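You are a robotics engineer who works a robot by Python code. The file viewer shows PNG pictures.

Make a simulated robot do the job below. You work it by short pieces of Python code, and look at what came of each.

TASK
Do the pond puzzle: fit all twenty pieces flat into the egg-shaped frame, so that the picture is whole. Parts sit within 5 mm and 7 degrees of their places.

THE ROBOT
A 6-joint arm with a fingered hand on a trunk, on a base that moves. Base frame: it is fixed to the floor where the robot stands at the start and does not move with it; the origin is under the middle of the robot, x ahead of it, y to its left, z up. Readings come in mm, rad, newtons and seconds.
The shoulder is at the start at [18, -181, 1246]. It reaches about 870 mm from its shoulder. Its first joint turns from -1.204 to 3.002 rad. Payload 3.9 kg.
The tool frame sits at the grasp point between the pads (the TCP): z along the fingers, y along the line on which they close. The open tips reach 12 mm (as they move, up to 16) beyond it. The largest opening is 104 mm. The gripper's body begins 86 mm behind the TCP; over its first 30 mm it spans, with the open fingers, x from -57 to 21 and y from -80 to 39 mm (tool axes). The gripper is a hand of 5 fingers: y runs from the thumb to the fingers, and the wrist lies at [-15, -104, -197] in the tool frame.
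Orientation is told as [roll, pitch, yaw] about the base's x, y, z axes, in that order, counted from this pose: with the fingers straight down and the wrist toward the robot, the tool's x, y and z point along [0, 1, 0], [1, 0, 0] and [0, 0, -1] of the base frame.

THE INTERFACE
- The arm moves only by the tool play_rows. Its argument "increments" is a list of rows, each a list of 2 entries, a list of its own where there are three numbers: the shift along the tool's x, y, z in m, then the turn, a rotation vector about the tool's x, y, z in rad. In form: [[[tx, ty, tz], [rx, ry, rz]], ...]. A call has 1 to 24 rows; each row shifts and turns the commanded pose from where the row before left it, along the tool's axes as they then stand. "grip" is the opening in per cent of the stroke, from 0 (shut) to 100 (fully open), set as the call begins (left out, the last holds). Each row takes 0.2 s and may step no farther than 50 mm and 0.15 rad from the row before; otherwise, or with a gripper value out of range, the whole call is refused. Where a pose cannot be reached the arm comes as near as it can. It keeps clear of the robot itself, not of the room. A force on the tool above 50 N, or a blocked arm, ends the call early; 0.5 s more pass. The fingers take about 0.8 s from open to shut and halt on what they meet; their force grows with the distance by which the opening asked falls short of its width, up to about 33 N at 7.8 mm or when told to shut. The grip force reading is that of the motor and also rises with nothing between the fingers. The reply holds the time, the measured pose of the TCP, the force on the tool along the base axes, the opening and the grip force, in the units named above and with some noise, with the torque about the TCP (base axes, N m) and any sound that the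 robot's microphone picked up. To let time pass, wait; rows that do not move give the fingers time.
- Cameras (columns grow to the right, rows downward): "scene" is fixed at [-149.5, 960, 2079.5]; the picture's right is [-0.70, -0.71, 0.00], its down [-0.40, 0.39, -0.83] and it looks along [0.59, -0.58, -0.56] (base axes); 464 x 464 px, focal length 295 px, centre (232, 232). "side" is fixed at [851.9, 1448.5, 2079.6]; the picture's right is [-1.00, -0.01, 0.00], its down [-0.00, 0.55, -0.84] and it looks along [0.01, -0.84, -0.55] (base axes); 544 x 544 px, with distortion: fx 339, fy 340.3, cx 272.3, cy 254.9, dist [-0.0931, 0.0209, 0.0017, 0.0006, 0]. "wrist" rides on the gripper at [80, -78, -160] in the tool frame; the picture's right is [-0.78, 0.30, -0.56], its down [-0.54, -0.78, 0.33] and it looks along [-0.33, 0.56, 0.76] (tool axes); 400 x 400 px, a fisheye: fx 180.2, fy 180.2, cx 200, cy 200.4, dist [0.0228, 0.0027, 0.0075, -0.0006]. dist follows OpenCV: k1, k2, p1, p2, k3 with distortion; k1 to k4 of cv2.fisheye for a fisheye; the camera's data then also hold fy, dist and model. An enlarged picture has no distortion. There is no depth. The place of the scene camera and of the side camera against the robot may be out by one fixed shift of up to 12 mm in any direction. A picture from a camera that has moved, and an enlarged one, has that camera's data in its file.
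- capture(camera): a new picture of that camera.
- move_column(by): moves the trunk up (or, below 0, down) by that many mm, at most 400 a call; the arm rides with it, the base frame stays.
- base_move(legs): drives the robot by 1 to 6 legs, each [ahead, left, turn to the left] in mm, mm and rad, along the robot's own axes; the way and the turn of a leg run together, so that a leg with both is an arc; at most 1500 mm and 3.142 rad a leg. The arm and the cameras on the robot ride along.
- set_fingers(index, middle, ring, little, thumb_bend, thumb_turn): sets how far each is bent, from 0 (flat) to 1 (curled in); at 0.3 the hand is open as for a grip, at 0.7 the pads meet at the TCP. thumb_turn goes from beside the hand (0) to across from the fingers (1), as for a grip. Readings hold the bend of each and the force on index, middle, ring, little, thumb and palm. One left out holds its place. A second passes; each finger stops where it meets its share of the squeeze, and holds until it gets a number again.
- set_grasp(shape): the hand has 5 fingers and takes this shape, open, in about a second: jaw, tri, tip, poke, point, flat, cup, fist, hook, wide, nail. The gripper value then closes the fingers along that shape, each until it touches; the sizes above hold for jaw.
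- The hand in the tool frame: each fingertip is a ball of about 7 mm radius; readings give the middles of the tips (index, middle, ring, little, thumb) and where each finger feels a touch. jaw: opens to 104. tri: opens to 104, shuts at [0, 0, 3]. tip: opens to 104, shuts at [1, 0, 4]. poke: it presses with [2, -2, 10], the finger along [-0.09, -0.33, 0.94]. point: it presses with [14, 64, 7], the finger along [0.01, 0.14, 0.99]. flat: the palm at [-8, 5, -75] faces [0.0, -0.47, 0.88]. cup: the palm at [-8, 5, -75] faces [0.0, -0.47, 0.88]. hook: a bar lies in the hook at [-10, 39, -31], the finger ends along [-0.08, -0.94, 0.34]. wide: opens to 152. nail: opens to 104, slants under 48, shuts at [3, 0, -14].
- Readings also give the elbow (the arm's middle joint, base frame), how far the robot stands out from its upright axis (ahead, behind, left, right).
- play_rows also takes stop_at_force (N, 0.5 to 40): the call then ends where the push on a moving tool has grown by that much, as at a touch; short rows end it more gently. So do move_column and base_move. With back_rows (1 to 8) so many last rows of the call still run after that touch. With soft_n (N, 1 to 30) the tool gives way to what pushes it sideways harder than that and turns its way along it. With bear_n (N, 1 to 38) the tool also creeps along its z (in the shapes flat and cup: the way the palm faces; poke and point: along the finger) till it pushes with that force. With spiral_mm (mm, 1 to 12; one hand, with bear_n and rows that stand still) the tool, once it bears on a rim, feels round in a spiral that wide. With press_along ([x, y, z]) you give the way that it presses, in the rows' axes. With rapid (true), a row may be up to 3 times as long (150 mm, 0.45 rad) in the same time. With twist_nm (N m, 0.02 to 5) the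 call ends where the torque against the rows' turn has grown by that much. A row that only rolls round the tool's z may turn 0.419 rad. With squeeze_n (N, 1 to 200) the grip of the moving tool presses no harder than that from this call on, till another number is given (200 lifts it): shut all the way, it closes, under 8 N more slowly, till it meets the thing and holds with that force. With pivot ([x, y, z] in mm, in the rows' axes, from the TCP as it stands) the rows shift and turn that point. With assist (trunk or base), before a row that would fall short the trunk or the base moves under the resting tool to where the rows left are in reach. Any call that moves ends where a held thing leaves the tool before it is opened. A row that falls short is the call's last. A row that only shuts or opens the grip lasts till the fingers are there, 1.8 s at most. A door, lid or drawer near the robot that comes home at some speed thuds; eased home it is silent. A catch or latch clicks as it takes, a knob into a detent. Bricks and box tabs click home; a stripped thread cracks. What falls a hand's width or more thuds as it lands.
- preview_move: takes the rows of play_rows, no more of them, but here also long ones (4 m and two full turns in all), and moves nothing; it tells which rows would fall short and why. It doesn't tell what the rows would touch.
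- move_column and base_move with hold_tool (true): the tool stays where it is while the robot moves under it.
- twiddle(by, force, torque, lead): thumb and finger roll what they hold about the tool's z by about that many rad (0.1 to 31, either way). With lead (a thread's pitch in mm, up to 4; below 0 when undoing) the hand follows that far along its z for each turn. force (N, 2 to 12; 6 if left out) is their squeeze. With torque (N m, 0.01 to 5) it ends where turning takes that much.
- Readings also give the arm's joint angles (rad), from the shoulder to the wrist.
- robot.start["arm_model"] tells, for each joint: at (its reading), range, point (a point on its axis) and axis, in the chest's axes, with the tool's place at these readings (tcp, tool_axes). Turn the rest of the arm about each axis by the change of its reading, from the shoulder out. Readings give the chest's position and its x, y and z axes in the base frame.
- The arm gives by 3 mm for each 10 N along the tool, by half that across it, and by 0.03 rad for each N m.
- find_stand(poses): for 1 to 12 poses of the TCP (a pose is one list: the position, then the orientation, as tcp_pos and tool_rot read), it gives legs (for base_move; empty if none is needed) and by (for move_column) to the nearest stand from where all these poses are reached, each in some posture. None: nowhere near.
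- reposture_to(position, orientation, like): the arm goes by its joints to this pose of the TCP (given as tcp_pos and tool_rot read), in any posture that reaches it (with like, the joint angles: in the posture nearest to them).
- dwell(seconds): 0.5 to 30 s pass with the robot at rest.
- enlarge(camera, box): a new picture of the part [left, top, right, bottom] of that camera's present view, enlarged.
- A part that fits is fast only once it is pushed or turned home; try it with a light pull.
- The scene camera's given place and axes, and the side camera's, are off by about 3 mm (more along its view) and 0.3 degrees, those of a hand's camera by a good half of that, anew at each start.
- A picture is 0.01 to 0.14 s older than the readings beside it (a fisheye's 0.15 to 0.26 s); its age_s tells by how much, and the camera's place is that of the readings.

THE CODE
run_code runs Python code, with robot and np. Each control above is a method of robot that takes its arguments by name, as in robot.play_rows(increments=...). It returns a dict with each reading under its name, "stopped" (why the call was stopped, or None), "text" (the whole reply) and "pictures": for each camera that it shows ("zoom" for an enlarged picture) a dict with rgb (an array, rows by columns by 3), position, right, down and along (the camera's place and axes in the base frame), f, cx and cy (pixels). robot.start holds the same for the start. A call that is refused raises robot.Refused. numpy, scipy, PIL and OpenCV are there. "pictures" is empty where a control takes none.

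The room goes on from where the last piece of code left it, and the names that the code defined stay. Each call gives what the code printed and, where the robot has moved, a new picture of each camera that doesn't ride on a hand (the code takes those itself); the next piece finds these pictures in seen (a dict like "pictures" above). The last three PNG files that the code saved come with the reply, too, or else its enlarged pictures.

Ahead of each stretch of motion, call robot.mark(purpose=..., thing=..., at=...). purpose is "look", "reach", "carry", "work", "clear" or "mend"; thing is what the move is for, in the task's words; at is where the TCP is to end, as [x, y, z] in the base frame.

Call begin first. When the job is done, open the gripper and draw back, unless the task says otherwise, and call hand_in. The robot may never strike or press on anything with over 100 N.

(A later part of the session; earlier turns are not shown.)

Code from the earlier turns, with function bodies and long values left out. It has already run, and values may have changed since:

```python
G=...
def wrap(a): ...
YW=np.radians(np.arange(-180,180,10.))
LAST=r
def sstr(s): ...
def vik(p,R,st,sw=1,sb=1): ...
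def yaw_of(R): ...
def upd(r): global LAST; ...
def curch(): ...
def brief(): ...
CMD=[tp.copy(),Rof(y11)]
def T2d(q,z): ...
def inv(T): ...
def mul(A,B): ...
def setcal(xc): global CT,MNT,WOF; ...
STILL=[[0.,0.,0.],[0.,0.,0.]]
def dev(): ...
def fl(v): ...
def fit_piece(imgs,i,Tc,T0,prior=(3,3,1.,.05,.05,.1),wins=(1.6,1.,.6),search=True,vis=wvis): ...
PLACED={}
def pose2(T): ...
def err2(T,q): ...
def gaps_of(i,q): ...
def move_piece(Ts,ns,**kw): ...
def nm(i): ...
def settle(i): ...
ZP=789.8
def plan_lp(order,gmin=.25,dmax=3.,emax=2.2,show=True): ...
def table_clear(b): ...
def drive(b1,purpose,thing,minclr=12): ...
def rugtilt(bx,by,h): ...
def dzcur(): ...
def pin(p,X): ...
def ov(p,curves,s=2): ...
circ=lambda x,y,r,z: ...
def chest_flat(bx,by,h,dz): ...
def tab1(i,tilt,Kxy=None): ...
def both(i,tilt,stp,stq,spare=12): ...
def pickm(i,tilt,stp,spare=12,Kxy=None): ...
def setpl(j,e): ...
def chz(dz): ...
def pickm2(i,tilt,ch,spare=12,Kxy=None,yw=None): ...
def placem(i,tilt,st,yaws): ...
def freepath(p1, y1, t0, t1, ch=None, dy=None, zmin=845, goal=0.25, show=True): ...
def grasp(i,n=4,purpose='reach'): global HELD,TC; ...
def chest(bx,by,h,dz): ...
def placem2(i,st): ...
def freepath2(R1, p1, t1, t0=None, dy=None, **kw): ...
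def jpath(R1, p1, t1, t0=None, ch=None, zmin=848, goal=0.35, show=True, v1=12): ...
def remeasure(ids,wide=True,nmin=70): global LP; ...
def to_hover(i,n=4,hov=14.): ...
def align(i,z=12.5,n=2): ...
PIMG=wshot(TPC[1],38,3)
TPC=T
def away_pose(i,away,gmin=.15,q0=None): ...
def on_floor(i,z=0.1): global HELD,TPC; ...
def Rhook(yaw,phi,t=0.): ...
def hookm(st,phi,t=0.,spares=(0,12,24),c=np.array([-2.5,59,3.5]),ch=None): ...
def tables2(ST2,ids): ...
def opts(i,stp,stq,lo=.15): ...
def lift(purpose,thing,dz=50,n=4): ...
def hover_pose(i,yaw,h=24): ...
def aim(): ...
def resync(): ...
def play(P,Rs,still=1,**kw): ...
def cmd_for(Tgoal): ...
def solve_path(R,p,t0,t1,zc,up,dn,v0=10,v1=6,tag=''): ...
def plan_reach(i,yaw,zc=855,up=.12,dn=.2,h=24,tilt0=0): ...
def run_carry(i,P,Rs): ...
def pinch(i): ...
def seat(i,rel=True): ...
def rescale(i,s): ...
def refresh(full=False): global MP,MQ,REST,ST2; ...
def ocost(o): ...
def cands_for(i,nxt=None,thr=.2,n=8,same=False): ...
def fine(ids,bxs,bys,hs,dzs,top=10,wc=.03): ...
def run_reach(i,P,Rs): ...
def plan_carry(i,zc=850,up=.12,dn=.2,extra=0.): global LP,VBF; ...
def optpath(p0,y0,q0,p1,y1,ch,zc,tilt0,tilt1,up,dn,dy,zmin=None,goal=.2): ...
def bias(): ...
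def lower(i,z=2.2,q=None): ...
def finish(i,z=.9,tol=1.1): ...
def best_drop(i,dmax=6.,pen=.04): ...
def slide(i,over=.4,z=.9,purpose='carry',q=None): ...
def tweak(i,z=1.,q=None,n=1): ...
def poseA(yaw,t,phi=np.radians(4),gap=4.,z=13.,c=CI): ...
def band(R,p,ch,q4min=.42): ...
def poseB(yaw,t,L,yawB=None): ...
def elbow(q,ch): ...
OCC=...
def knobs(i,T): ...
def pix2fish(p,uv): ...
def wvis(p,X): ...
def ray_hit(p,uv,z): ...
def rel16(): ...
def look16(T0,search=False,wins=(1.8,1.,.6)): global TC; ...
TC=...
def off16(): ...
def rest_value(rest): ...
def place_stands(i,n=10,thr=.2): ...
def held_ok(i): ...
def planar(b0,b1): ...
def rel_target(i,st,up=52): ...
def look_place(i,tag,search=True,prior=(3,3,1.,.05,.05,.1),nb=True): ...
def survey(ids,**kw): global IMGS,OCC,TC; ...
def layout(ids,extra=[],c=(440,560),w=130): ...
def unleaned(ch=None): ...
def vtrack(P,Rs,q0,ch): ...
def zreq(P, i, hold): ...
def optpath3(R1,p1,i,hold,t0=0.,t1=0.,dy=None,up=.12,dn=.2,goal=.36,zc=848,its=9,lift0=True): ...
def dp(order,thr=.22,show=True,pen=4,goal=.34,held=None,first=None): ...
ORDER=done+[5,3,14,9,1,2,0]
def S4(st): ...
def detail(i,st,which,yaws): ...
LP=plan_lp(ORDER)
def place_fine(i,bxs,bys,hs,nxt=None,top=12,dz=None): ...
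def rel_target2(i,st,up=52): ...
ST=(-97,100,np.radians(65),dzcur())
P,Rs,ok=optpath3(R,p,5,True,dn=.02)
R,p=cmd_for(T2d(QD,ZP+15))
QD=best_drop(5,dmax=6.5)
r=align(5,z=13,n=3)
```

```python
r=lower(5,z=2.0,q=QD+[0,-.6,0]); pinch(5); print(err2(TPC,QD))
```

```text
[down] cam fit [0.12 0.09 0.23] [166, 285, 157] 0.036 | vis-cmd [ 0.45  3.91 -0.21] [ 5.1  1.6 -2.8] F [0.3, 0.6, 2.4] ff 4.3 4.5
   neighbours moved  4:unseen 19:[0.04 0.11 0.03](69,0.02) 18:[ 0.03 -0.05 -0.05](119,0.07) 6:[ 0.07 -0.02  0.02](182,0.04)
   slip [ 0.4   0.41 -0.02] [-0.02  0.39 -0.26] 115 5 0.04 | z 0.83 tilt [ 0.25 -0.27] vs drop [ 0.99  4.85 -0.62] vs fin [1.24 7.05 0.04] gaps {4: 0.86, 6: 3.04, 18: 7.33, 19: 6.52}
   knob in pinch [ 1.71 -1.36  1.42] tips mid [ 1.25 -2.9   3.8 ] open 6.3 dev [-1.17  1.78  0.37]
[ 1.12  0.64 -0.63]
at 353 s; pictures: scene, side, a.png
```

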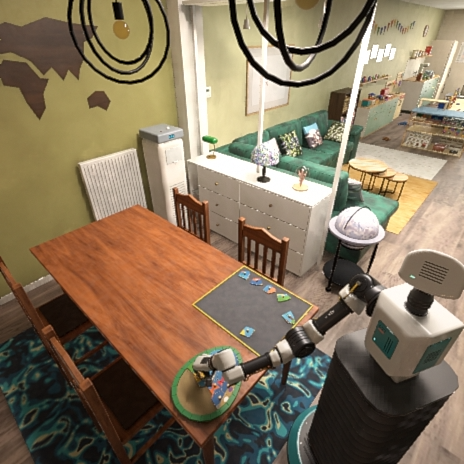

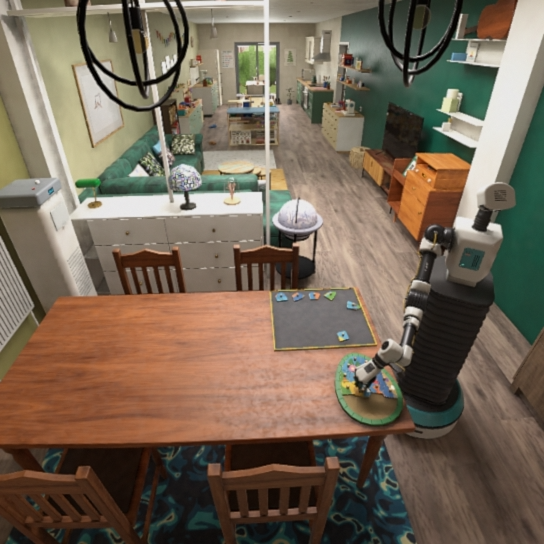

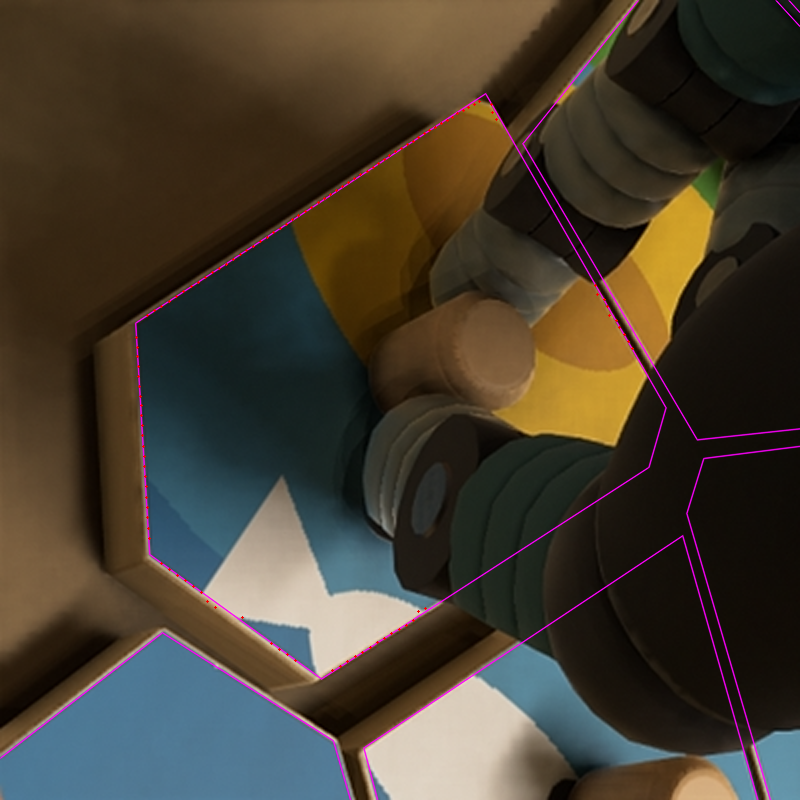

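```python
print(finish(5,z=1.5))
```

```text
[slid] cam fit [-1.52  1.82  0.35] [137, 310, 156] 0.04 | vis-cmd [-1.16  2.99 -0.56] [ 1.8  2.6 -1.5] F [0.0, 0.3, 0.3] ff 3.9 3.4
   neighbours moved  4:[ 0.28 -0.01  0.07](75,0.02) 19:[ 0.22 -0.56 -0.14](54,0.04) 18:[-0.07 -1.04 -1.92](105,0.04) 6:[-1.57 -0.84 -1.3 ](182,0.06)
   slip [ 5.47 -0.49 -7.27] [-2.19 -5.42 -0.88] 68 5 0.045 | z -6.12 tilt [-5.33  2.42] vs drop [ 4.4  -3.72 -1.05] vs fin [ 3.2  -1.52 -0.89] gaps {4: -3.6, 6: 5.3, 18: 0.24, 19: -2.23}
   knob in pinch [0.09 2.53 8.96] tips mid [ 1.25 -2.9   3.8 ] open 6.3 dev [-1.1  -0.88 -0.12]
False
at 354 s; pictures: scene, side, a.png
```

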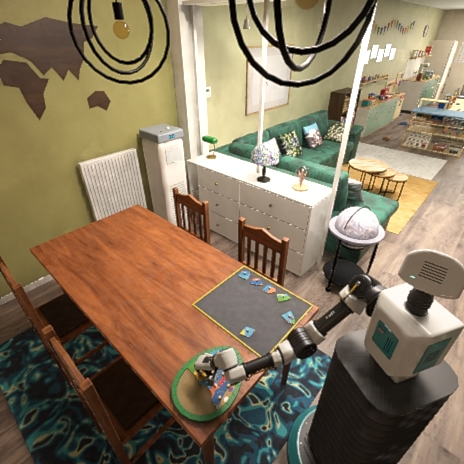

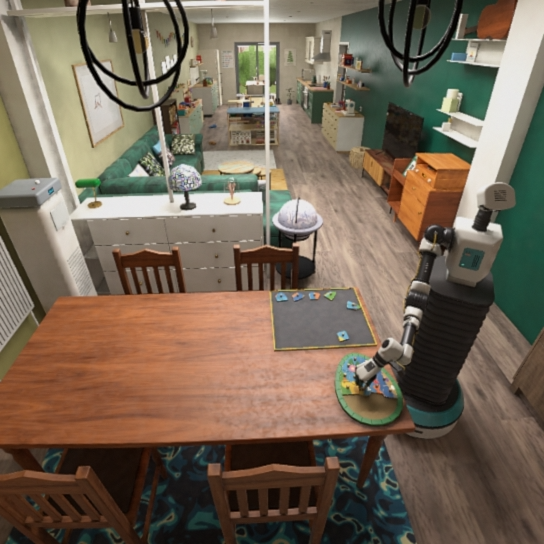

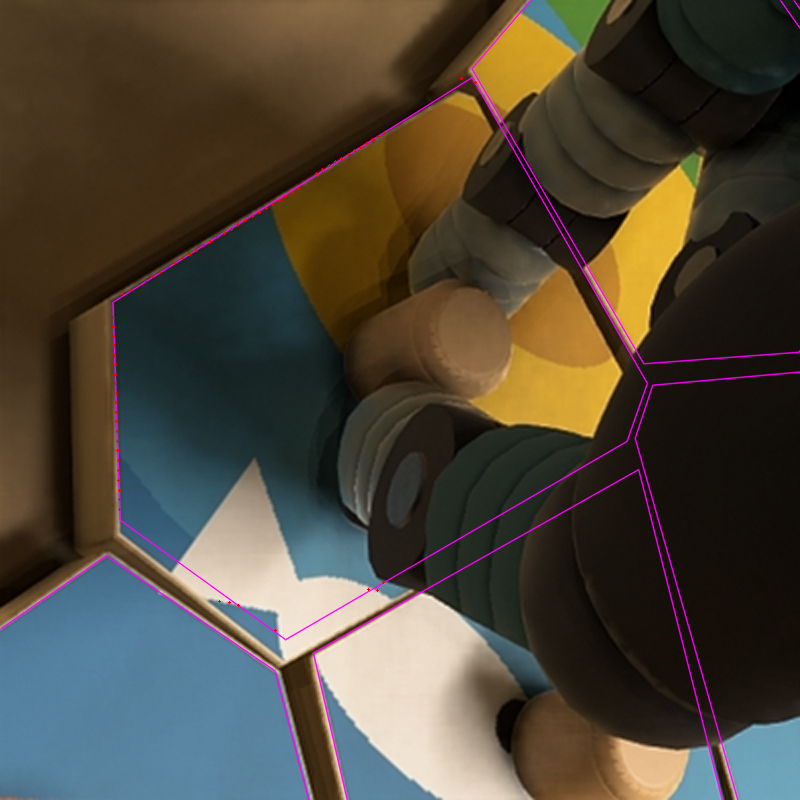

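```python
Tw=mul(TC,inv(CT)); best=None
for dx in (-2.5,-1.5,-.5):
    for dy in (-2,-1,0):
        T0=T2d(LP[5]['fin']+[dx,dy,0],ZP+1.)
        T,d,m,r=fit_piece([PIMG],5,TC,T0,prior=(3,3,.5,.02,.02,.1),search=False); sc=np.sum(np.exp(-(r/.15)**2))
        if best is None or sc>best[0]: best=(sc,T,len(r))
print(best[0],best[2],err2(best[1],G[5]),best[1][1][2]-ZP)
HELD=mul(inv(Tw),best[1]); look_place(5,'refit',search=False); pinch(5)
for j in (4,6,16,8,10,18,19): print(j,((PLACED[j]-G[j])*[1,1,57.3]).round(2),gaps_of(j,PLACED[j]))
print({j:((LP[j]['fin']-G[j])*[1,1,57.3]).round(2) for j in LP})
```

```text
96.67568725339227 111 [-1.42 -1.63 -2.46] 1.07188974981284
[refit] cam fit [-1.51  1.83  0.35] [137, 311, 156] 0.041 | vis-cmd [-1.14  3.   -0.56] [ 1.7  2.6 -1.5] F [0.0, 0.3, 0.3] ff 3.9 3.4
   neighbours moved  4:[0.01 0.01 0.01](72,0.02) 19:[ 0.04 -0.16 -0.13](54,0.03) 18:[ 0.01 -0.11 -0.21](90,0.03) 6:[ 0.02 -0.05 -0.04](178,0.04)
   slip [ 0.09  0.04 -0.19] [ 0.07  0.03 -0.01] 116 5 0.035 | z 0.88 tilt [ 0.51 -0.3 ] vs drop [-1.1  -2.83 -2.04] vs fin [-2.29 -0.63 -1.87] gaps {4: 1.49, 6: 0.02, 18: -0.32, 19: 0.3}
   knob in pinch [ 1.97 -1.23  1.69] tips mid [ 1.25 -2.9   3.8 ] open 6.3 dev [-1.1  -0.88 -0.12]
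4 [ 0.62 -0.06 -0.07] {15: 1.98, 19: 1.81, -1: -0.22}
6 [-1.07 -0.13  0.29] {8: -0.13, 10: 1.28, 16: -0.08, 18: 2.46}
16 [-0.16 -0.37 -0.03] {6: -0.08, 8: 0.31, -1: -1.24}
8 [-0.13  0.41  0.25] {6: -0.13, 10: 0.75, 16: 0.31, 17: 1.11, -1: -0.33}
10 [-0.67 -0.19 -0.3 ] {6: 1.28, 8: 0.75, 12: 3.19, 13: 1.64, 17: 0.37, 18: -0.52}
18 [ 0.31 -1.82 -2.75] {6: 2.46, 10: -0.52, 13: 0.03, 19: -0.17}
19 [ 0.89 -0.91 -0.48] {4: 1.81, 7: 1.36, 13: 1.24, 15: 0.01, 18: -0.17}
{5: array([ 0.97, -0.95, -0.6 ]), 3: array([ 0.38, -0.38, -0.51]), 14: array([ 1.27, -1.51, -0.3 ]), 9: array([-0.07, -1.45,  0.  ]), 1: array([-0.07, -0.49, -0.2 ]), 2: array([ 0.58, -0.72, -0.19]), 0: array([-0.29, -0.56, -0.08])}
at 354 s; pictures: a.png
```

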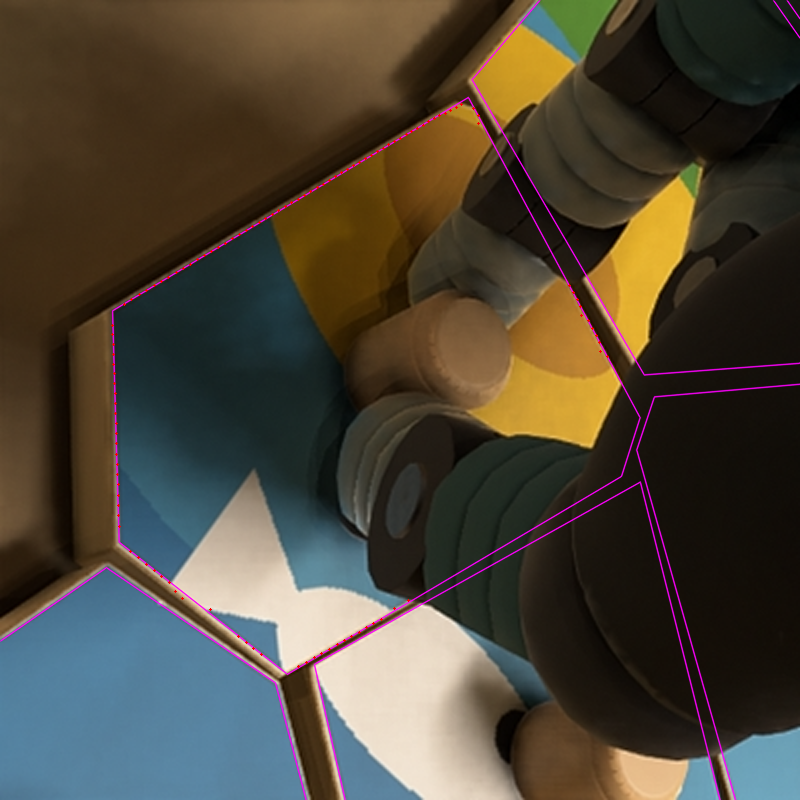

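```python
def tweak(i,z=1.,q=None,n=1,search=False,gain=1.):
    q=LP[i]['fin'].copy() if q is None else q; q0=pose2(TPC); q0[2]=q[2]+wrap(q0[2]-q[2]); qq=q0+(q-q0)*gain
    robot.mark(purpose='carry',thing=nm(i),at=fl(cmd_for(T2d(qq,ZP+z))[1])); r=move_piece([T2d(qq,ZP+z)],[n],stop_at_force=2.5); look_place(i,'tweak',search=search); pinch(i)
    e=err2(TPC,q); return held_ok(i) and TPC[1][2]-ZP<3.2 and np.abs(e[:2]).max()<1.1 and abs(e[2])<1.5
print(tweak(5,z=1.4,n=2,gain=.8))
```

```text
[tweak] cam fit [ 0.01  1.54 -0.76] [177, 396, 193] 0.042 | vis-cmd [-0.51  2.5  -0.09] [ 5.3  3.4 -1.2] F [0.4, -0.7, -0.4] ff 3.3 3.7
   neighbours moved  4:[ 0.13 -0.13  0.07](58,0.02) 19:[ 0.04 -0.44  0.03](62,0.01) 18:[-0.11 -0.04  0.23](94,0.03) 6:[ 0.04  0.   -0.  ](181,0.06)
   slip [-0.53 -0.17  0.08] [1.01 0.27 0.92] 114 5 0.04 | z 1.95 tilt [ 0.32 -1.22] vs drop [ 0.78 -2.64  0.52] vs fin [-0.24 -0.44  0.96] gaps {4: 0.79, 6: 2.05, 18: -0.65, 19: 0.41}
   knob in pinch [ 1.84 -1.79  1.58] tips mid [ 1.25 -2.9   3.8 ] open 5.5 dev [-1.96 -1.09  1.44]
True
at 356 s; pictures: scene, side, a.png
```

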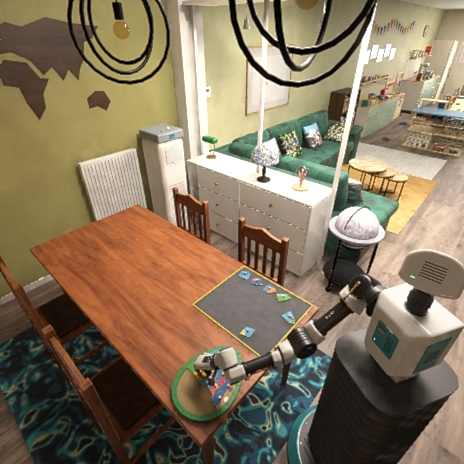

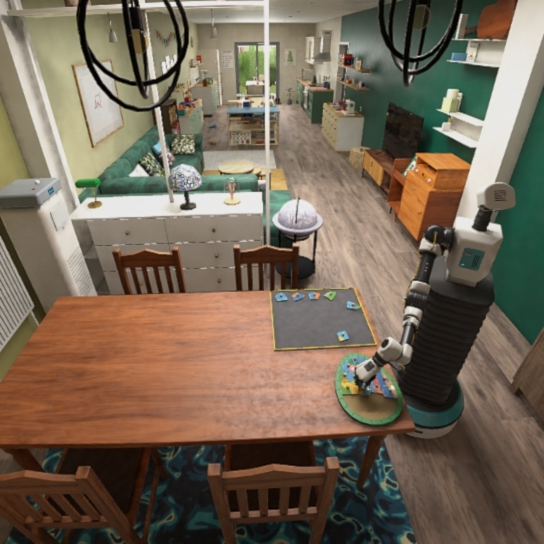

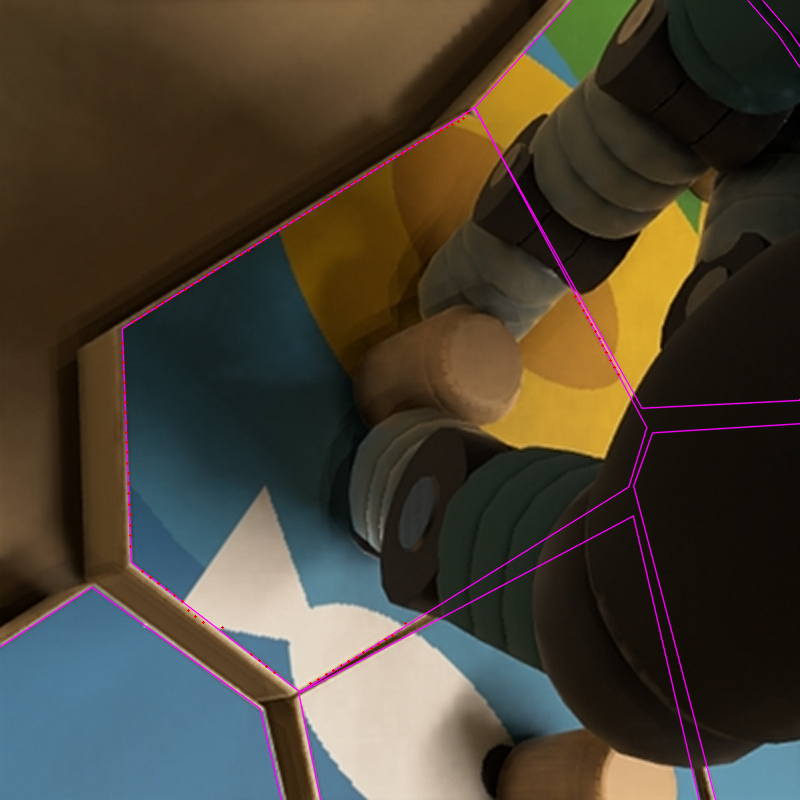

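```python
def release(i,search=False):
    global TC,TPC,PIMG,OCC,HELD
    robot.mark(purpose='clear',thing=nm(i),at=fl(CMD[0]))
    q=pose2(TPC); Tw=mul(TC,inv(CT)); HELD=mul(inv(Tw),T2d(q,ZP))
    upd(robot.play_rows(increments=[STILL],grip=27)); look_place(i,'open',search=search,prior=(3,3,1.5,.02,.02,.1)); settle(i)
release(5)
LP=plan_lp(ORDER); REST=[i for i in ORDER if i not in PLACED]; dp(REST,thr=.22); dp(REST,thr=.18)
detail(3,curch(),'pick',[130,140,150,160,170,180])
```

```text
[open] cam fit [ 0.07  1.63 -0.74] [171, 396, 192] 0.038 | vis-cmd [-0.74  3.1   0.3 ] [ 5.7  2.6 -1.5] F [0.5, -0.8, -0.4] ff 0.0 0.0
   neighbours moved  4:[-0.05 -0.03  0.07](30,0.02) 19:[-0.09  0.03  0.06](52,0.03) 18:[-0.03  0.05  0.02](85,0.02) 6:[-0.06 -0.04  0.01](181,0.05)
   slip [ 0.11 -0.61  0.16] [ 0.3   0.12 -0.38] 112 5 0.037 | z 0.55 tilt [ 0.08 -0.32] vs drop [ 0.72 -2.72  0.11] vs fin [-0.34 -0.52  0.48] gaps {4: 0.66, 6: 1.97, 18: -0.54, 19: 0.33}
placed 5 vs nominal [ 0.85 -1.79 -0.38] {4: 0.34, 6: 2.29, 18: -0.53, 19: 0.15}
clearances {3: 1.52, 14: 2.0, 9: 1.72, 1: 1.49, 2: 1.44, 0: 1.16} slack 0.0
3 ( -90   50  58   26) (-150  300  50   26) 0.32 yaw 150 20 rug -48 -96
14          =                    =           0.34 yaw 90 -16 rug -96 -96
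9          =           (-120  300  50   26) 0.23 yaw 170 2 rug -96 -66
1 (  30   50  50   26) (  30   50  66   26) 0.26 yaw 70 93 rug 69 71
2          =           (  90  100  66   26) 0.23 yaw 140 140 rug 71 134
0          =           (  90  300  90   26) 0.35 yaw -80 178 rug 134 117
total 11.65792590379715
3          =           (-150  300  50   26) 0.2 yaw -180 50 rug -53 -96
14          =                    =           0.34 yaw 90 -16 rug -96 -96
9          =                    =           0.2 yaw -180 12 rug -96 -96
1 (  30   50  50   26) (  30   50  66   26) 0.26 yaw 70 93 rug 69 71
2          =           (  90  100  74   26) 0.26 yaw 150 150 rug 71 129
0          =           (  90  200  74   26) 0.2 yaw -90 168 rug 129 135
total 9.859298706054688
3 pick here 130 m [-0.24  0.14  2.14  3.22] q [-0.57  1.29  0.    0.75  2.42 -1.4  -2.34]
3 pick here 140 m [0.07 0.21 2.08 3.09] q [-0.44  1.26  0.    0.73  2.22 -1.51 -2.42]
3 pick here 150 m [0.29 0.24 2.03 3.  ] q [-0.35  1.23  0.    0.73  2.05 -1.59 -2.52]
3 pick here 160 m [0.35 0.25 2.   2.93] q [-0.29  1.21  0.    0.75  1.91 -1.65 -2.61]
3 pick here 170 m [0.27 0.25 1.98 2.9 ] q [-0.27  1.2   0.    0.8   1.8  -1.69 -2.71]
3 pick here 180 m [0.18 0.23 1.97 2.89] q [-0.28  1.2   0.    0.87  1.72 -1.71 -2.8 ]
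at 357 s; pictures: scene, side, a.png
```

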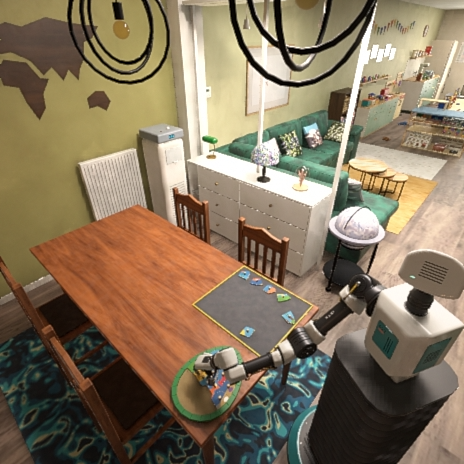

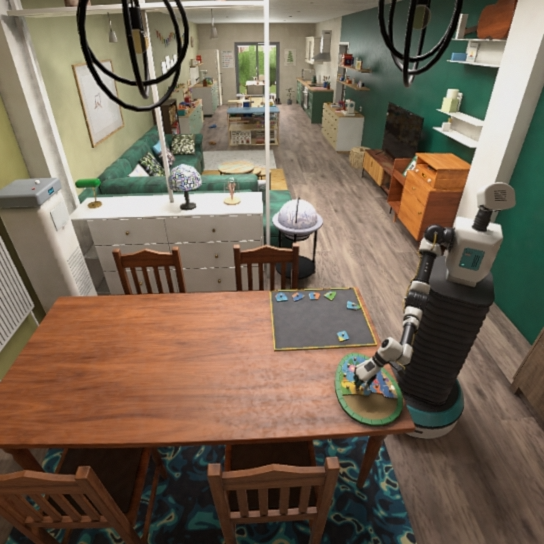

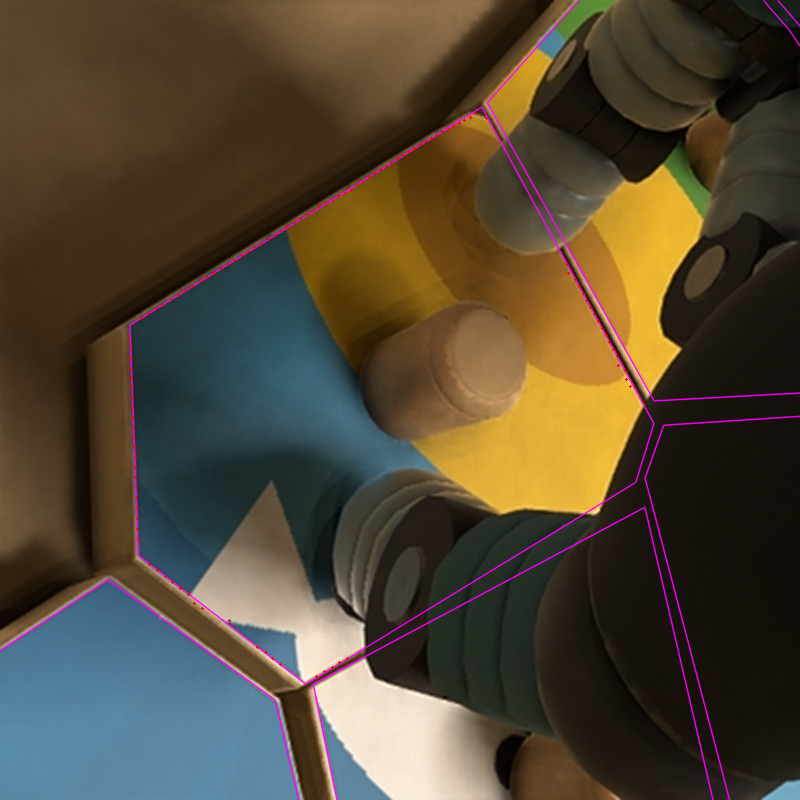

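```python
P,Rs,ok=plan_reach(3,np.radians(160),zc=848)
if not ok:
    R,p=hover_pose(3,np.radians(160)); P,Rs,ok=optpath3(R,p,3,False)
print(ok)
for a,b in zip(P,Rs): print(a.round(0),round(np.degrees(yaw_of(b))))
```

```text
reach 3 yaw 160 margin [0.37 0.28 0.38 1.48] turn 138 opt [[28.4, 21.9, -0.5, 0.2], [57.7, 26.0, -3.6, -0.0]] rows 23 len 693.0 q [-0.52  1.34  0.    0.86  2.15 -1.57 -2.61] every row is in reach
True
[472. 544. 819.] 22
[479. 530. 832.] 28
[488. 509. 837.] 37
[499. 487. 840.] 45
[509. 462. 843.] 53
[521. 435. 845.] 61
[532. 405. 845.] 70
[543. 372. 845.] 78
[554. 336. 845.] 86
[563. 296. 845.] 94
[571. 253. 845.] 102
[575. 210. 845.] 110
[577. 167. 845.] 117
[576. 124. 845.] 124
[572.  81. 845.] 130
[565.  38. 845.] 137
[555.  -3. 845.] 144
[545. -38. 845.] 149
[535. -65. 845.] 154
[528. -87. 844.] 157
[ 522. -101.  841.] 160
[ 522. -101.  832.] 160
[ 522. -101.  825.] 160
at 357 s; pictures: scene, side
```

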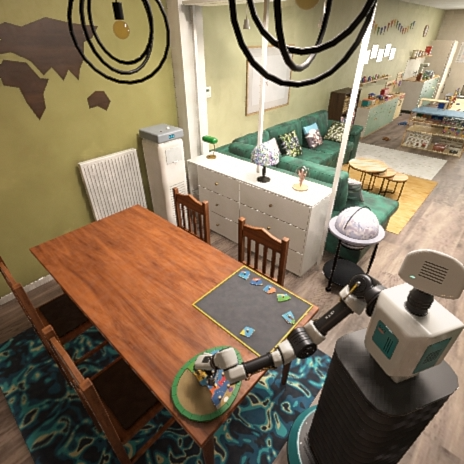

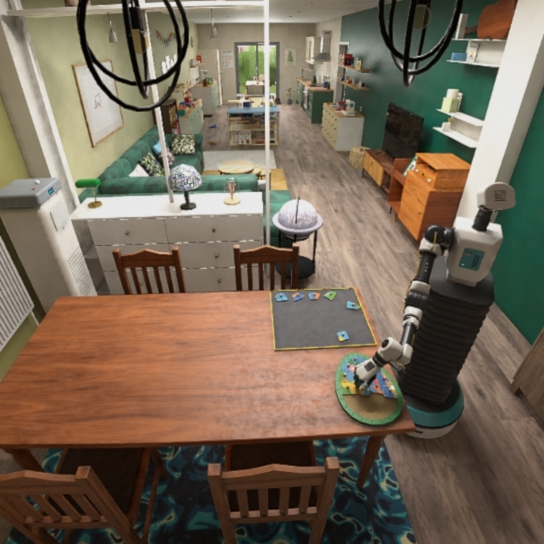

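```python
from PIL import Image
a=robot.enlarge(camera='side',box=[225,225,325,325])['pictures']['zoom']; b=robot.enlarge(camera='scene',box=[215,200,315,300])['pictures']['zoom']
ZA,ZB=a,b
print(a['rgb'].shape,b['rgb'].shape)
Image.fromarray(np.hstack([np.array(Image.fromarray(x['rgb']).resize((600,600))) for x in (a,b)])).save('a.png')
```

```text
(544, 544, 3) (464, 464, 3)
at 357 s; pictures: a.png
```

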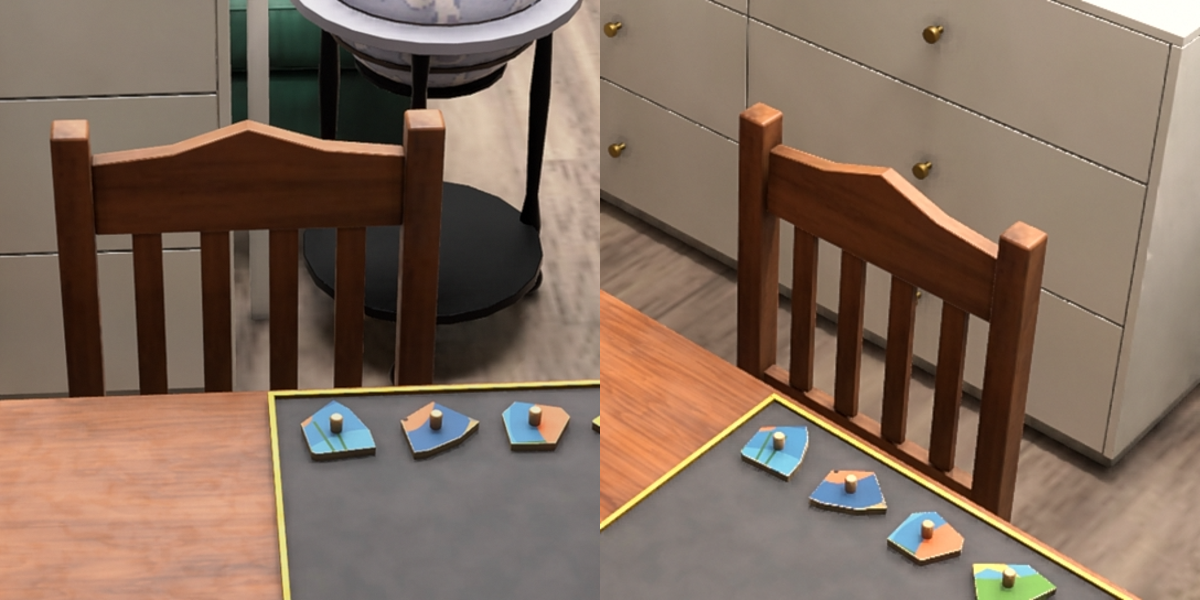

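```python
def rayz(p,u,v):
    s=p['rgb'].shape[0]/600; d=np.array(p['along'])+np.array(p['right'])*(u*s-p['cx'])/p['f']+np.array(p['down'])*(v*s-p['cy'])/p['f']; return np.array(p['position'],float),d/np.linalg.norm(d)
def tri2(r1,r2):
    A=sum(np.eye(3)-np.outer(d,d) for o,d in (r1,r2)); b=sum((np.eye(3)-np.outer(d,d))@o for o,d in (r1,r2)); return np.linalg.solve(A,b)
print(tri2(rayz(ZA,424,118),rayz(ZB,424,235)),tri2(rayz(ZA,70,128),rayz(ZB,161,113)),tri2(rayz(ZA,248,124),rayz(ZB,289,170)),tri2(rayz(ZA,535,410),rayz(ZB,327,525)))
```

```text
[ 718.98 -373.16  974.55] [1089.45 -348.94  976.36] [ 904.45 -366.71  972.33] [ 616.65 -105.67  800.18]
at 357 s; pictures: none, as the robot has not moved
```

```python
ok=run_reach(3,P,Rs); print(ok)
```

```text
t 363.4 tcp [521.8, -99.8, 825.4] rot [-0.004, 0.0, 2.794] F [0.1, -0.7, 0.4] open 29.2 gf 0.0 ff [0.1, 0.0, 0.1, 0.1, 0.0, 0.0] base [-98.1, 99.3, 1.128] q [-0.66, 1.405, 0.0, 0.925, 2.292, -1.492, -2.618]
dev [ 0.15  1.42  0.43  3.76 -1.37  1.47]
[hover 3] ids [3, 2, 9] cam fit [ 0.02 -2.21 -1.18] bias [ 0.   -0.01  0.01] vis-cmd [-0.08  1.02 -0.95] knob in tool [-1.16 -0.23 37.  ] shape change 0.32 scale 0.9999
True
at 363 s; pictures: scene, side, c.png
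```

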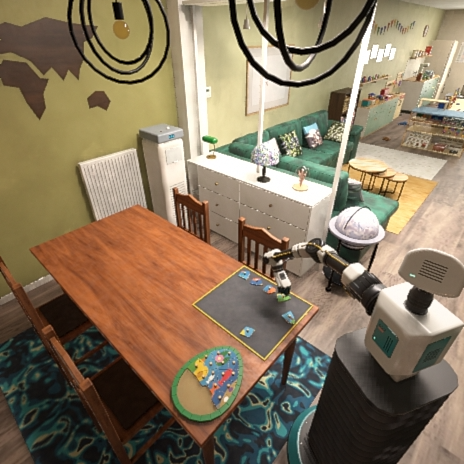

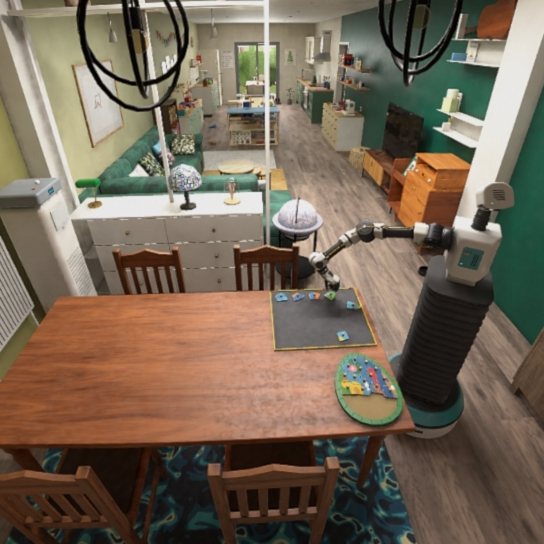

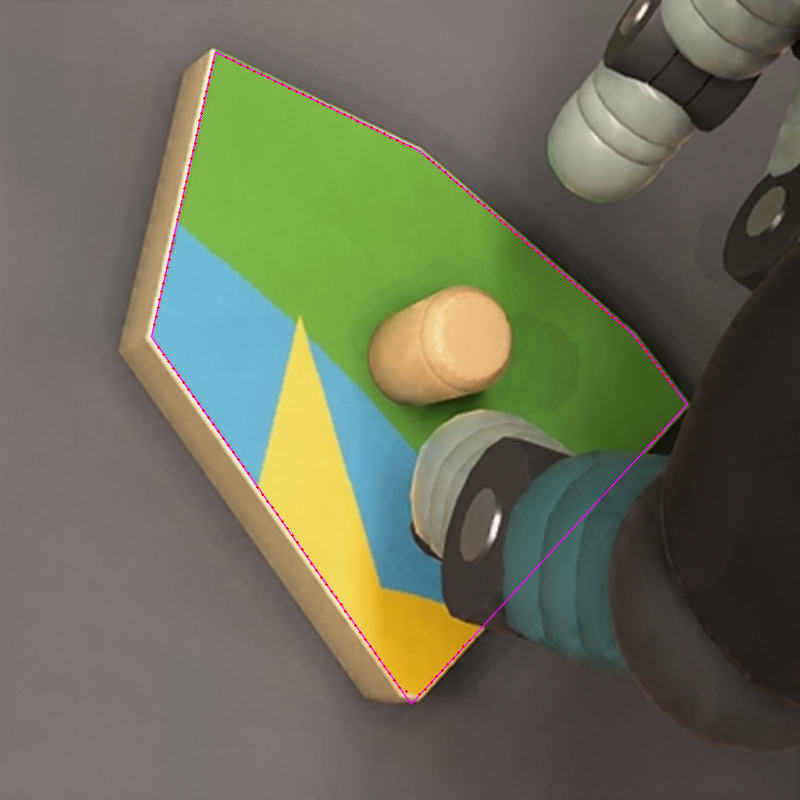

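```python
ok=grasp(3); print(ok); pinch(3); print(LAST['finger forces'])
```

```text
before closing: knob off the pinch (across, along, down) [ 0.67 -1.99  1.03] tips [-0.5 20.6  3.9] [ -0.2 -21.8   3.4]
t 366.7 tcp [521.0, -98.7, 801.3] rot [-0.004, 0.0, 2.792] F [-0.5, -0.6, 0.2] open 4.9 gf 6.1 ff [6.4, 0.0, 0.1, 0.0, 6.3, 0.1] base [-98.1, 99.3, 1.128] q [-0.44, 1.272, 0.0, 0.852, 2.056, -1.574, -2.588]
tips [1.1, 10.7, 4.2] [0.2, -11.9, 3.2] touch [[1.6, 6.2, 4.1], None, None, None, [1.4, -5.4, 3.6]]
   in hand: moved [-3.52  0.25  0.27] [-0.03 -0.25  1.84] 140 0.009 knob at pinch height [1.86 0.43 4.27]
True
   knob in pinch [1.86 0.43 4.27] tips mid [ 0.65 -0.6   3.7 ] open 4.9 dev [-0.48  0.9   0.53]
[6.4, 0.0, 0.1, 0.0, 6.3, 0.1]
at 367 s; pictures: scene, side, b.png
```

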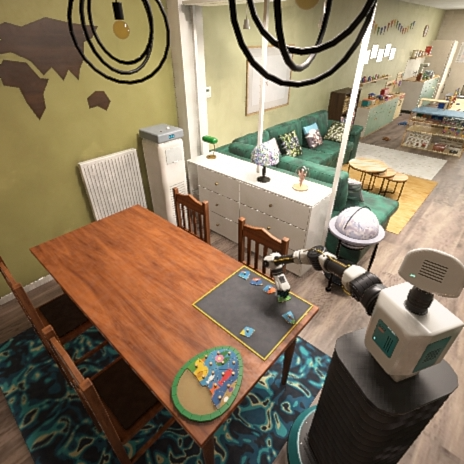

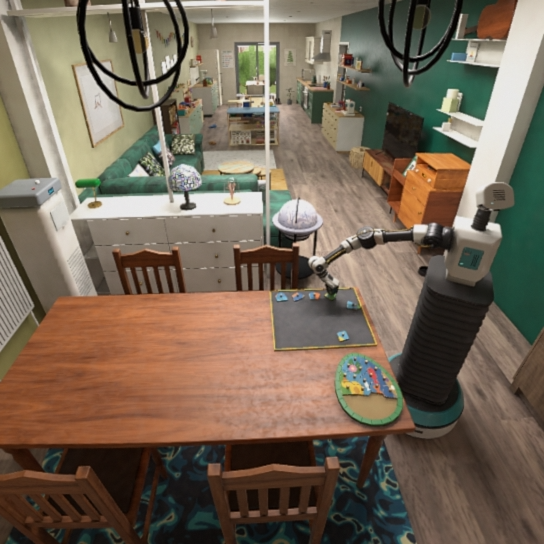

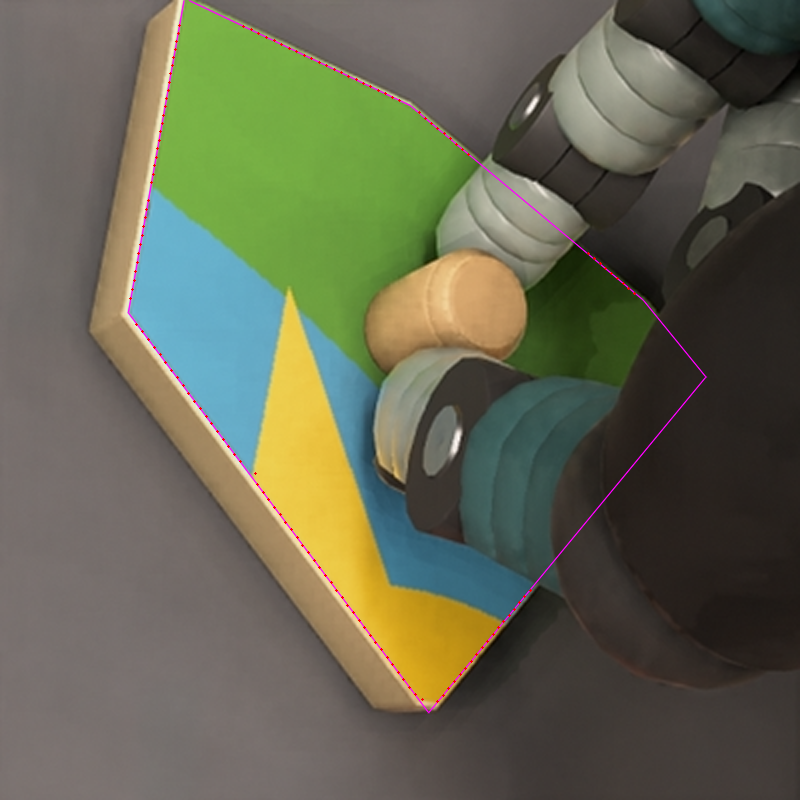

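```python
LP=plan_lp(ORDER)
R,p=mul(T2d(LP[3]['drop'],ZP),inv(HELD)); p=p-bias(); print(np.degrees(yaw_of(R)))
out=[]
SS=np.array([(bx,by,np.radians(h),dzcur()) for bx in np.arange(-190,-80,15) for by in np.arange(220,381,20) for h in (42,46,50,54,58) if table_clear((bx,by,np.radians(h)))[0]>32 and table_clear((bx,by,np.radians(h)))[1]>55 and abs(rugtilt(bx,by,np.radians(h))[1])>22])
ds=np.array([[0,0,0],[6,0,0],[-6,0,0],[0,6,0],[0,-6,0],[0,0,55]])
M3=[]
for st in SS:
    m=vik(p+ds,np.array([R]*6),tuple(st))[1]; m[:,1]-=.1; M3.append(m.min())
M3=np.array(M3); SS=SS[M3>.22]; M3=M3[M3>.22]; print(len(SS))
mp,mq=tables2(SS,[14,9]); m=np.minimum(mp,mq); b14=m[14].max(1); b9=m[9].max(1)
sc=np.minimum(np.minimum(M3,b14),b9)
for k in np.argsort(-sc)[:20]: print(sstr(SS[k]),M3[k].round(2),b14[k].round(2),np.degrees(YW[m[14,k].argmax()]).round(),b9[k].round(2),np.degrees(YW[m[9,k].argmax()]).round(),'rug',round(rugtilt(*SS[k][:3])[1]))
```

```text
clearances {3: 1.42, 14: 2.0, 9: 1.65, 1: 1.45, 2: 1.57, 0: 1.2} slack 0.0
27.610842378601006
175
(-130  320  46   27) 0.31 0.25 80.0 0.25 170.0 rug -79
(-190  380  46   27) 0.54 0.38 80.0 0.24 -130.0 rug -135
(-160  380  42   27) 0.39 0.28 70.0 0.23 -120.0 rug -110
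(-130  300  46   27) 0.4 0.24 90.0 0.21 -180.0 rug -80
(-145  320  50   27) 0.43 0.25 90.0 0.21 160.0 rug -90
(-175  380  46   27) 0.52 0.35 80.0 0.2 -130.0 rug -120
(-115  280  46   27) 0.36 0.21 100.0 0.2 -170.0 rug -66
(-130  340  46   27) 0.24 0.2 80.0 0.24 160.0 rug -78
(-145  300  50   27) 0.49 0.33 90.0 0.2 -180.0 rug -91
(-160  320  54   27) 0.55 0.26 100.0 0.19 160.0 rug -103
(-145  340  46   27) 0.37 0.29 80.0 0.18 160.0 rug -93
(-160  320  50   27) 0.53 0.37 90.0 0.18 170.0 rug -105
(-160  300  54   27) 0.57 0.34 100.0 0.17 170.0 rug -104
(-160  360  42   27) 0.44 0.27 80.0 0.17 -120.0 rug -111
(-145  340  42   27) 0.4 0.24 90.0 0.17 -120.0 rug -97
(-190  380  50   27) 0.62 0.3 80.0 0.17 -140.0 rug -132
(-175  360  46   27) 0.53 0.35 80.0 0.17 -130.0 rug -121
(-145  340  58   27) 0.48 0.27 130.0 0.17 140.0 rug -85
(-160  320  58   27) 0.56 0.28 120.0 0.17 150.0 rug -102
(-145  320  46   27) 0.44 0.28 90.0 0.16 170.0 rug -94
at 367 s; pictures: none, as the robot has not moved
```

```python
SS=np.array([(bx,by,np.radians(h),dzcur()) for bx in np.arange(-250,-150,15) for by in np.arange(360,481,20) for h in (38,42,46,50) if table_clear((bx,by,np.radians(h)))[0]>32 and table_clear((bx,by,np.radians(h)))[1]>55])
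M3=[]
for st in SS:
    m=vik(p+ds,np.array([R]*6),tuple(st))[1]; m[:,1]-=.1; M3.append(m.min())
M3=np.array(M3); SS=SS[M3>.22]; M3=M3[M3>.22]; print(len(SS))
mp,mq=tables2(SS,[14,9]); m=np.minimum(mp,mq); b14=m[14].max(1); b9=m[9].max(1)
sc=np.minimum(np.minimum(M3,b14),b9)
for k in np.argsort(-sc)[:14]: print(sstr(SS[k]),M3[k].round(2),b14[k].round(2),np.degrees(YW[m[14,k].argmax()]).round(),b9[k].round(2),np.degrees(YW[m[9,k].argmax()]).round(),'rug',round(rugtilt(*SS[k][:3])[1]))
for st in [(-190,380,46,27),(-135,315,47,27)]:
    detail(9,st,'pick',[160,170,180,-140,-130,-120]); detail(9,st,'place',[160,170,180,-140,-130,-120])
```

```text
120
(-175  460  38   27) 0.39 0.32 60.0 0.33 -110.0 rug -126
(-190  440  42   27) 0.54 0.32 70.0 0.32 -120.0 rug -136
(-190  460  38   27) 0.51 0.34 60.0 0.3 -120.0 rug -141
(-190  460  42   27) 0.52 0.3 60.0 0.29 -120.0 rug -135
(-190  420  42   27) 0.55 0.37 70.0 0.28 -120.0 rug -137
(-175  400  42   27) 0.48 0.32 70.0 0.28 -120.0 rug -124
(-175  480  38   27) 0.39 0.28 50.0 0.34 -120.0 rug -125
(-160  440  38   27) 0.28 0.28 60.0 0.27 -120.0 rug -112
(-175  420  42   27) 0.44 0.34 70.0 0.27 -120.0 rug -122
(-190  400  46   27) 0.59 0.32 80.0 0.27 -130.0 rug -134
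(-205  420  46   27) 0.63 0.26 70.0 0.26 -120.0 rug -148
(-160  420  38   27) 0.3 0.26 70.0 0.29 -110.0 rug -113
(-175  440  42   27) 0.43 0.25 60.0 0.26 -130.0 rug -121
(-190  420  46   27) 0.56 0.3 70.0 0.25 -130.0 rug -133
9 pick (-190, 380, 46, 27) 160 m [-2. -2. -2. -2.] q [ 0.32  1.15  0.    0.7   1.12 -1.89  3.05]
9 pick (-190, 380, 46, 27) 170 m [-2. -2. -2. -2.] q [ 0.39  1.1   0.    0.7   0.95 -1.85  2.93]
9 pick (-190, 380, 46, 27) 180 m [ 0.07 -0.29  1.72  2.72] q [ 0.66  0.92  0.    0.11  0.57 -1.81  2.82]
9 pick (-190, 380, 46, 27) -140 m [0.16 0.39 1.61 2.31] q [ 0.09  0.97  0.    0.84  0.75 -1.81  2.63]
9 pick (-190, 380, 46, 27) -130 m [0.24 0.34 1.66 2.37] q [-0.07  1.01  0.    1.01  0.79 -1.76  2.6 ]
9 pick (-190, 380, 46, 27) -120 m [0.27 0.2  1.74 2.49] q [-0.21  1.06  0.    1.15  0.81 -1.69  2.56]
9 place (-190, 380, 46, 27) 160 m [0.23 0.36 0.65 2.17] q [ 0.95 -0.02  0.    0.27 -0.69 -0.91  1.3 ]
9 place (-190, 380, 46, 27) 170 m [0.39 0.69 0.53 2.01] q [ 0.85 -0.01  0.    0.49 -0.57 -0.91  1.03]
9 place (-190, 380, 46, 27) 180 m [0.41 0.8  0.46 1.91] q [ 0.79  0.01  0.    0.62 -0.43 -0.88  0.78]
9 place (-190, 380, 46, 27) -140 m [0.53 0.79 0.64 1.92] q [ 0.79  0.13  0.    0.73  0.25 -0.88 -0.27]
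9 place (-190, 380, 46, 27) -130 m [0.56 0.65 0.74 2.03] q [ 0.85  0.16  0.    0.64  0.42 -0.9  -0.53]
9 place (-190, 380, 46, 27) -120 m [0.34 0.16 0.88 2.21] q [ 1.    0.19  0.    0.38  0.59 -0.88 -0.85]
9 pick (-135, 315, 47, 27) 160 m [0.31 0.26 1.95 2.85] q [-0.23  1.18  0.    1.01  1.72 -1.7  -2.6 ]
9 pick (-135, 315, 47, 27) 170 m [0.26 0.27 1.92 2.79] q [-0.22  1.16  0.    1.06  1.62 -1.75 -2.7 ]
9 pick (-135, 315, 47, 27) 180 m [0.21 0.26 1.9  2.76] q [-0.23  1.15  0.    1.12  1.52 -1.78 -2.79]
9 pick (-135, 315, 47, 27) -140 m [-0.12 -0.29  1.93  2.82] q [-0.4   1.17  0.    1.43  1.21 -1.75  3.12]
9 pick (-135, 315, 47, 27) -130 m [-0.08 -0.18  1.98  2.92] q [-0.48  1.19  0.    1.51  1.15 -1.7   3.04]
9 pick (-135, 315, 47, 27) -120 m [-0.13  0.09  2.05  3.06] q [-0.57  1.23  0.    1.59  1.1  -1.63  2.97]
9 place (-135, 315, 47, 27) 160 m [0.21 0.37 0.65 2.3 ] q [ 0.96 -0.13  0.    0.24 -0.77 -0.99  1.43]
9 place (-135, 315, 47, 27) 170 m [0.27 0.6  0.46 2.1 ] q [ 0.88 -0.12  0.    0.4  -0.71 -0.93  1.19]
9 place (-135, 315, 47, 27) 180 m [0.28 0.79 0.35 1.96] q [ 0.81 -0.11  0.    0.56 -0.59 -0.9   0.93]
9 place (-135, 315, 47, 27) -140 m [0.4  0.9  0.4  1.85] q [ 0.76 -0.    0.    0.78  0.07 -0.87 -0.12]
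9 place (-135, 315, 47, 27) -130 m [0.43 0.84 0.5  1.92] q [ 0.8   0.03  0.    0.74  0.24 -0.9  -0.37]
9 place (-135, 315, 47, 27) -120 m [0.46 0.68 0.65 2.04] q [ 0.86  0.06  0.    0.64  0.4  -0.93 -0.62]
at 367 s; pictures: none, as the robot has not moved
```

```python
ST=(-187,432,np.radians(42))
R,p=rel_target(3,ST,up=50); print(p,np.degrees(yaw_of(R)),vik(p,R,curch()))
P,Rs,ok=optpath3(R,p,3,True,dn=.02,up=.1); print(ok)
for a,b in zip(P,Rs): print(a.round(0),round(np.degrees(yaw_of(b))),zreq(a[None],3,True).round())
```

```text
[495.57 525.58 853.57] 50.24048166935786 (array([ 0.66,  0.19,  0.  ,  1.05,  0.04, -1.06,  0.18]), array([0.59, 1.2 , 0.55, 1.72, 9.  ]))
path margin [0.39 0.36 0.56 1.67] turn -110 rows 21 len 630.0 q [ 0.67  0.19  0.    1.04  0.04 -1.07  0.17] every row is in reach
True
[521. -99. 815.] 160 [828.]
[523. -78. 822.] 159 [828.]
[525. -47. 825.] 158 [825.]
[528.  -7. 825.] 156 [824.]
[529.  36. 825.] 153 [824.]
[530.  79. 829.] 150 [824.]
[530. 122. 837.] 145 [825.]
[528. 164. 843.] 141 [839.]
[526. 208. 846.] 135 [841.]
[524. 251. 848.] 129 [841.]
[520. 294. 850.] 122 [837.]
[517. 337. 852.] 114 [842.]
[513. 376. 853.] 106 [843.]
[510. 409. 854.] 98 [843.]
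[507. 437. 854.] 90 [843.]
[505. 461. 854.] 81 [843.]
[502. 481. 854.] 73 [843.]
[500. 499. 854.] 65 [843.]
[498. 513. 854.] 58 [843.]
[497. 520. 854.] 54 [843.]
[496. 526. 854.] 50 [843.]
at 367 s; pictures: scene, side
```

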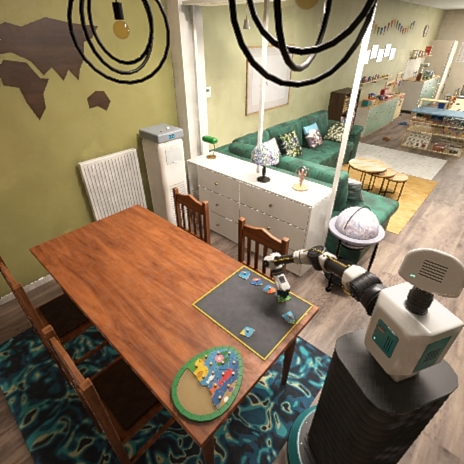

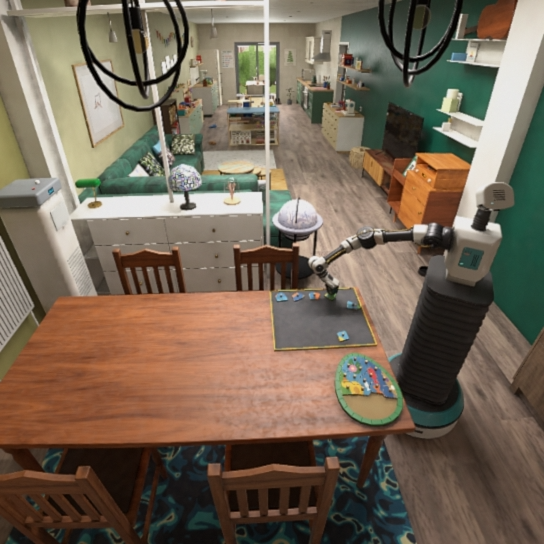

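```python
robot.mark(purpose='carry',thing=nm(3),at=fl(np.r_[G[3][:2],802])); r=play(P,Rs,still=0); brief(); print(held_ok(3),LAST['fingertips'][0],LAST['fingertips'][4],LAST['touch'])
if held_ok(3) and not r['stopped']:
    ok=drive(ST[:3],'carry',nm(3)); print(ok,resync()); brief()
    look_place(3,'high',search='rot',nb=False); pinch(3)
```

```text
t 371.5 tcp [493.8, 529.7, 854.5] rot [-0.006, -0.005, 0.874] F [-0.3, -0.1, -0.9] open 5.7 gf 5.9 ff [6.0, 0.0, 0.0, 0.0, 6.2, 0.0] base [-98.1, 99.3, 1.128] q [0.66, 0.18, 0.0, 1.075, 0.026, -1.08, 0.185]
True [2.4, 10.9, 5.4] [0.9, -11.1, 3.3] [[2.8, 6.6, 3.4], None, None, None, [2.1, -6.2, 3.9]]
drive [215.09 271.82  -0.39] clear table/legs [224. 244.] tcp y range 530.0 602.0 z 854.0
landed [-194.4   434.3     0.75] off [-7.4   2.3   0.74] clear [294. 293.] dev [-5.38 -1.15  1.93 -1.89  0.67  3.12]
True [4.19 3.59 0.71]
t 374.4 tcp [510.0, 607.4, 855.5] rot [-0.004, -0.005, 0.498] F [1.0, -0.6, 0.0] open 4.8 gf 6.6 ff [6.2, 0.0, 0.0, 0.1, 6.0, 0.1] base [-194.4, 434.3, 0.746] q [0.658, 0.183, 0.0, 1.077, 0.031, -1.08, 0.18]
[high] cam fit [ 0.05  2.99 -0.74] [66, 281, 157] 0.069 | vis-cmd [0.39 7.41 1.31] [ 0.8  9.  -3. ] F [1.0, -0.6, 0.0] ff 6.2 6.0
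   slip [-0.56  0.08 -0.33] [ 1.17 -1.63 -2.12] 150 5 0.022 | z 50.47 tilt [-1.15 -1.12] vs drop [-14.59  12.73  -1.47] vs fin [-16.79  14.26  -1.15] gaps {4: 9, 5: 9, -1: 0.56}
   knob in pinch [ 2.16 -0.34  4.6 ] tips mid [ 0.9  -0.85  4.45] open 4.8 dev [-1.2   2.44  2.64]
at 374 s; pictures: scene, side, a.png
```

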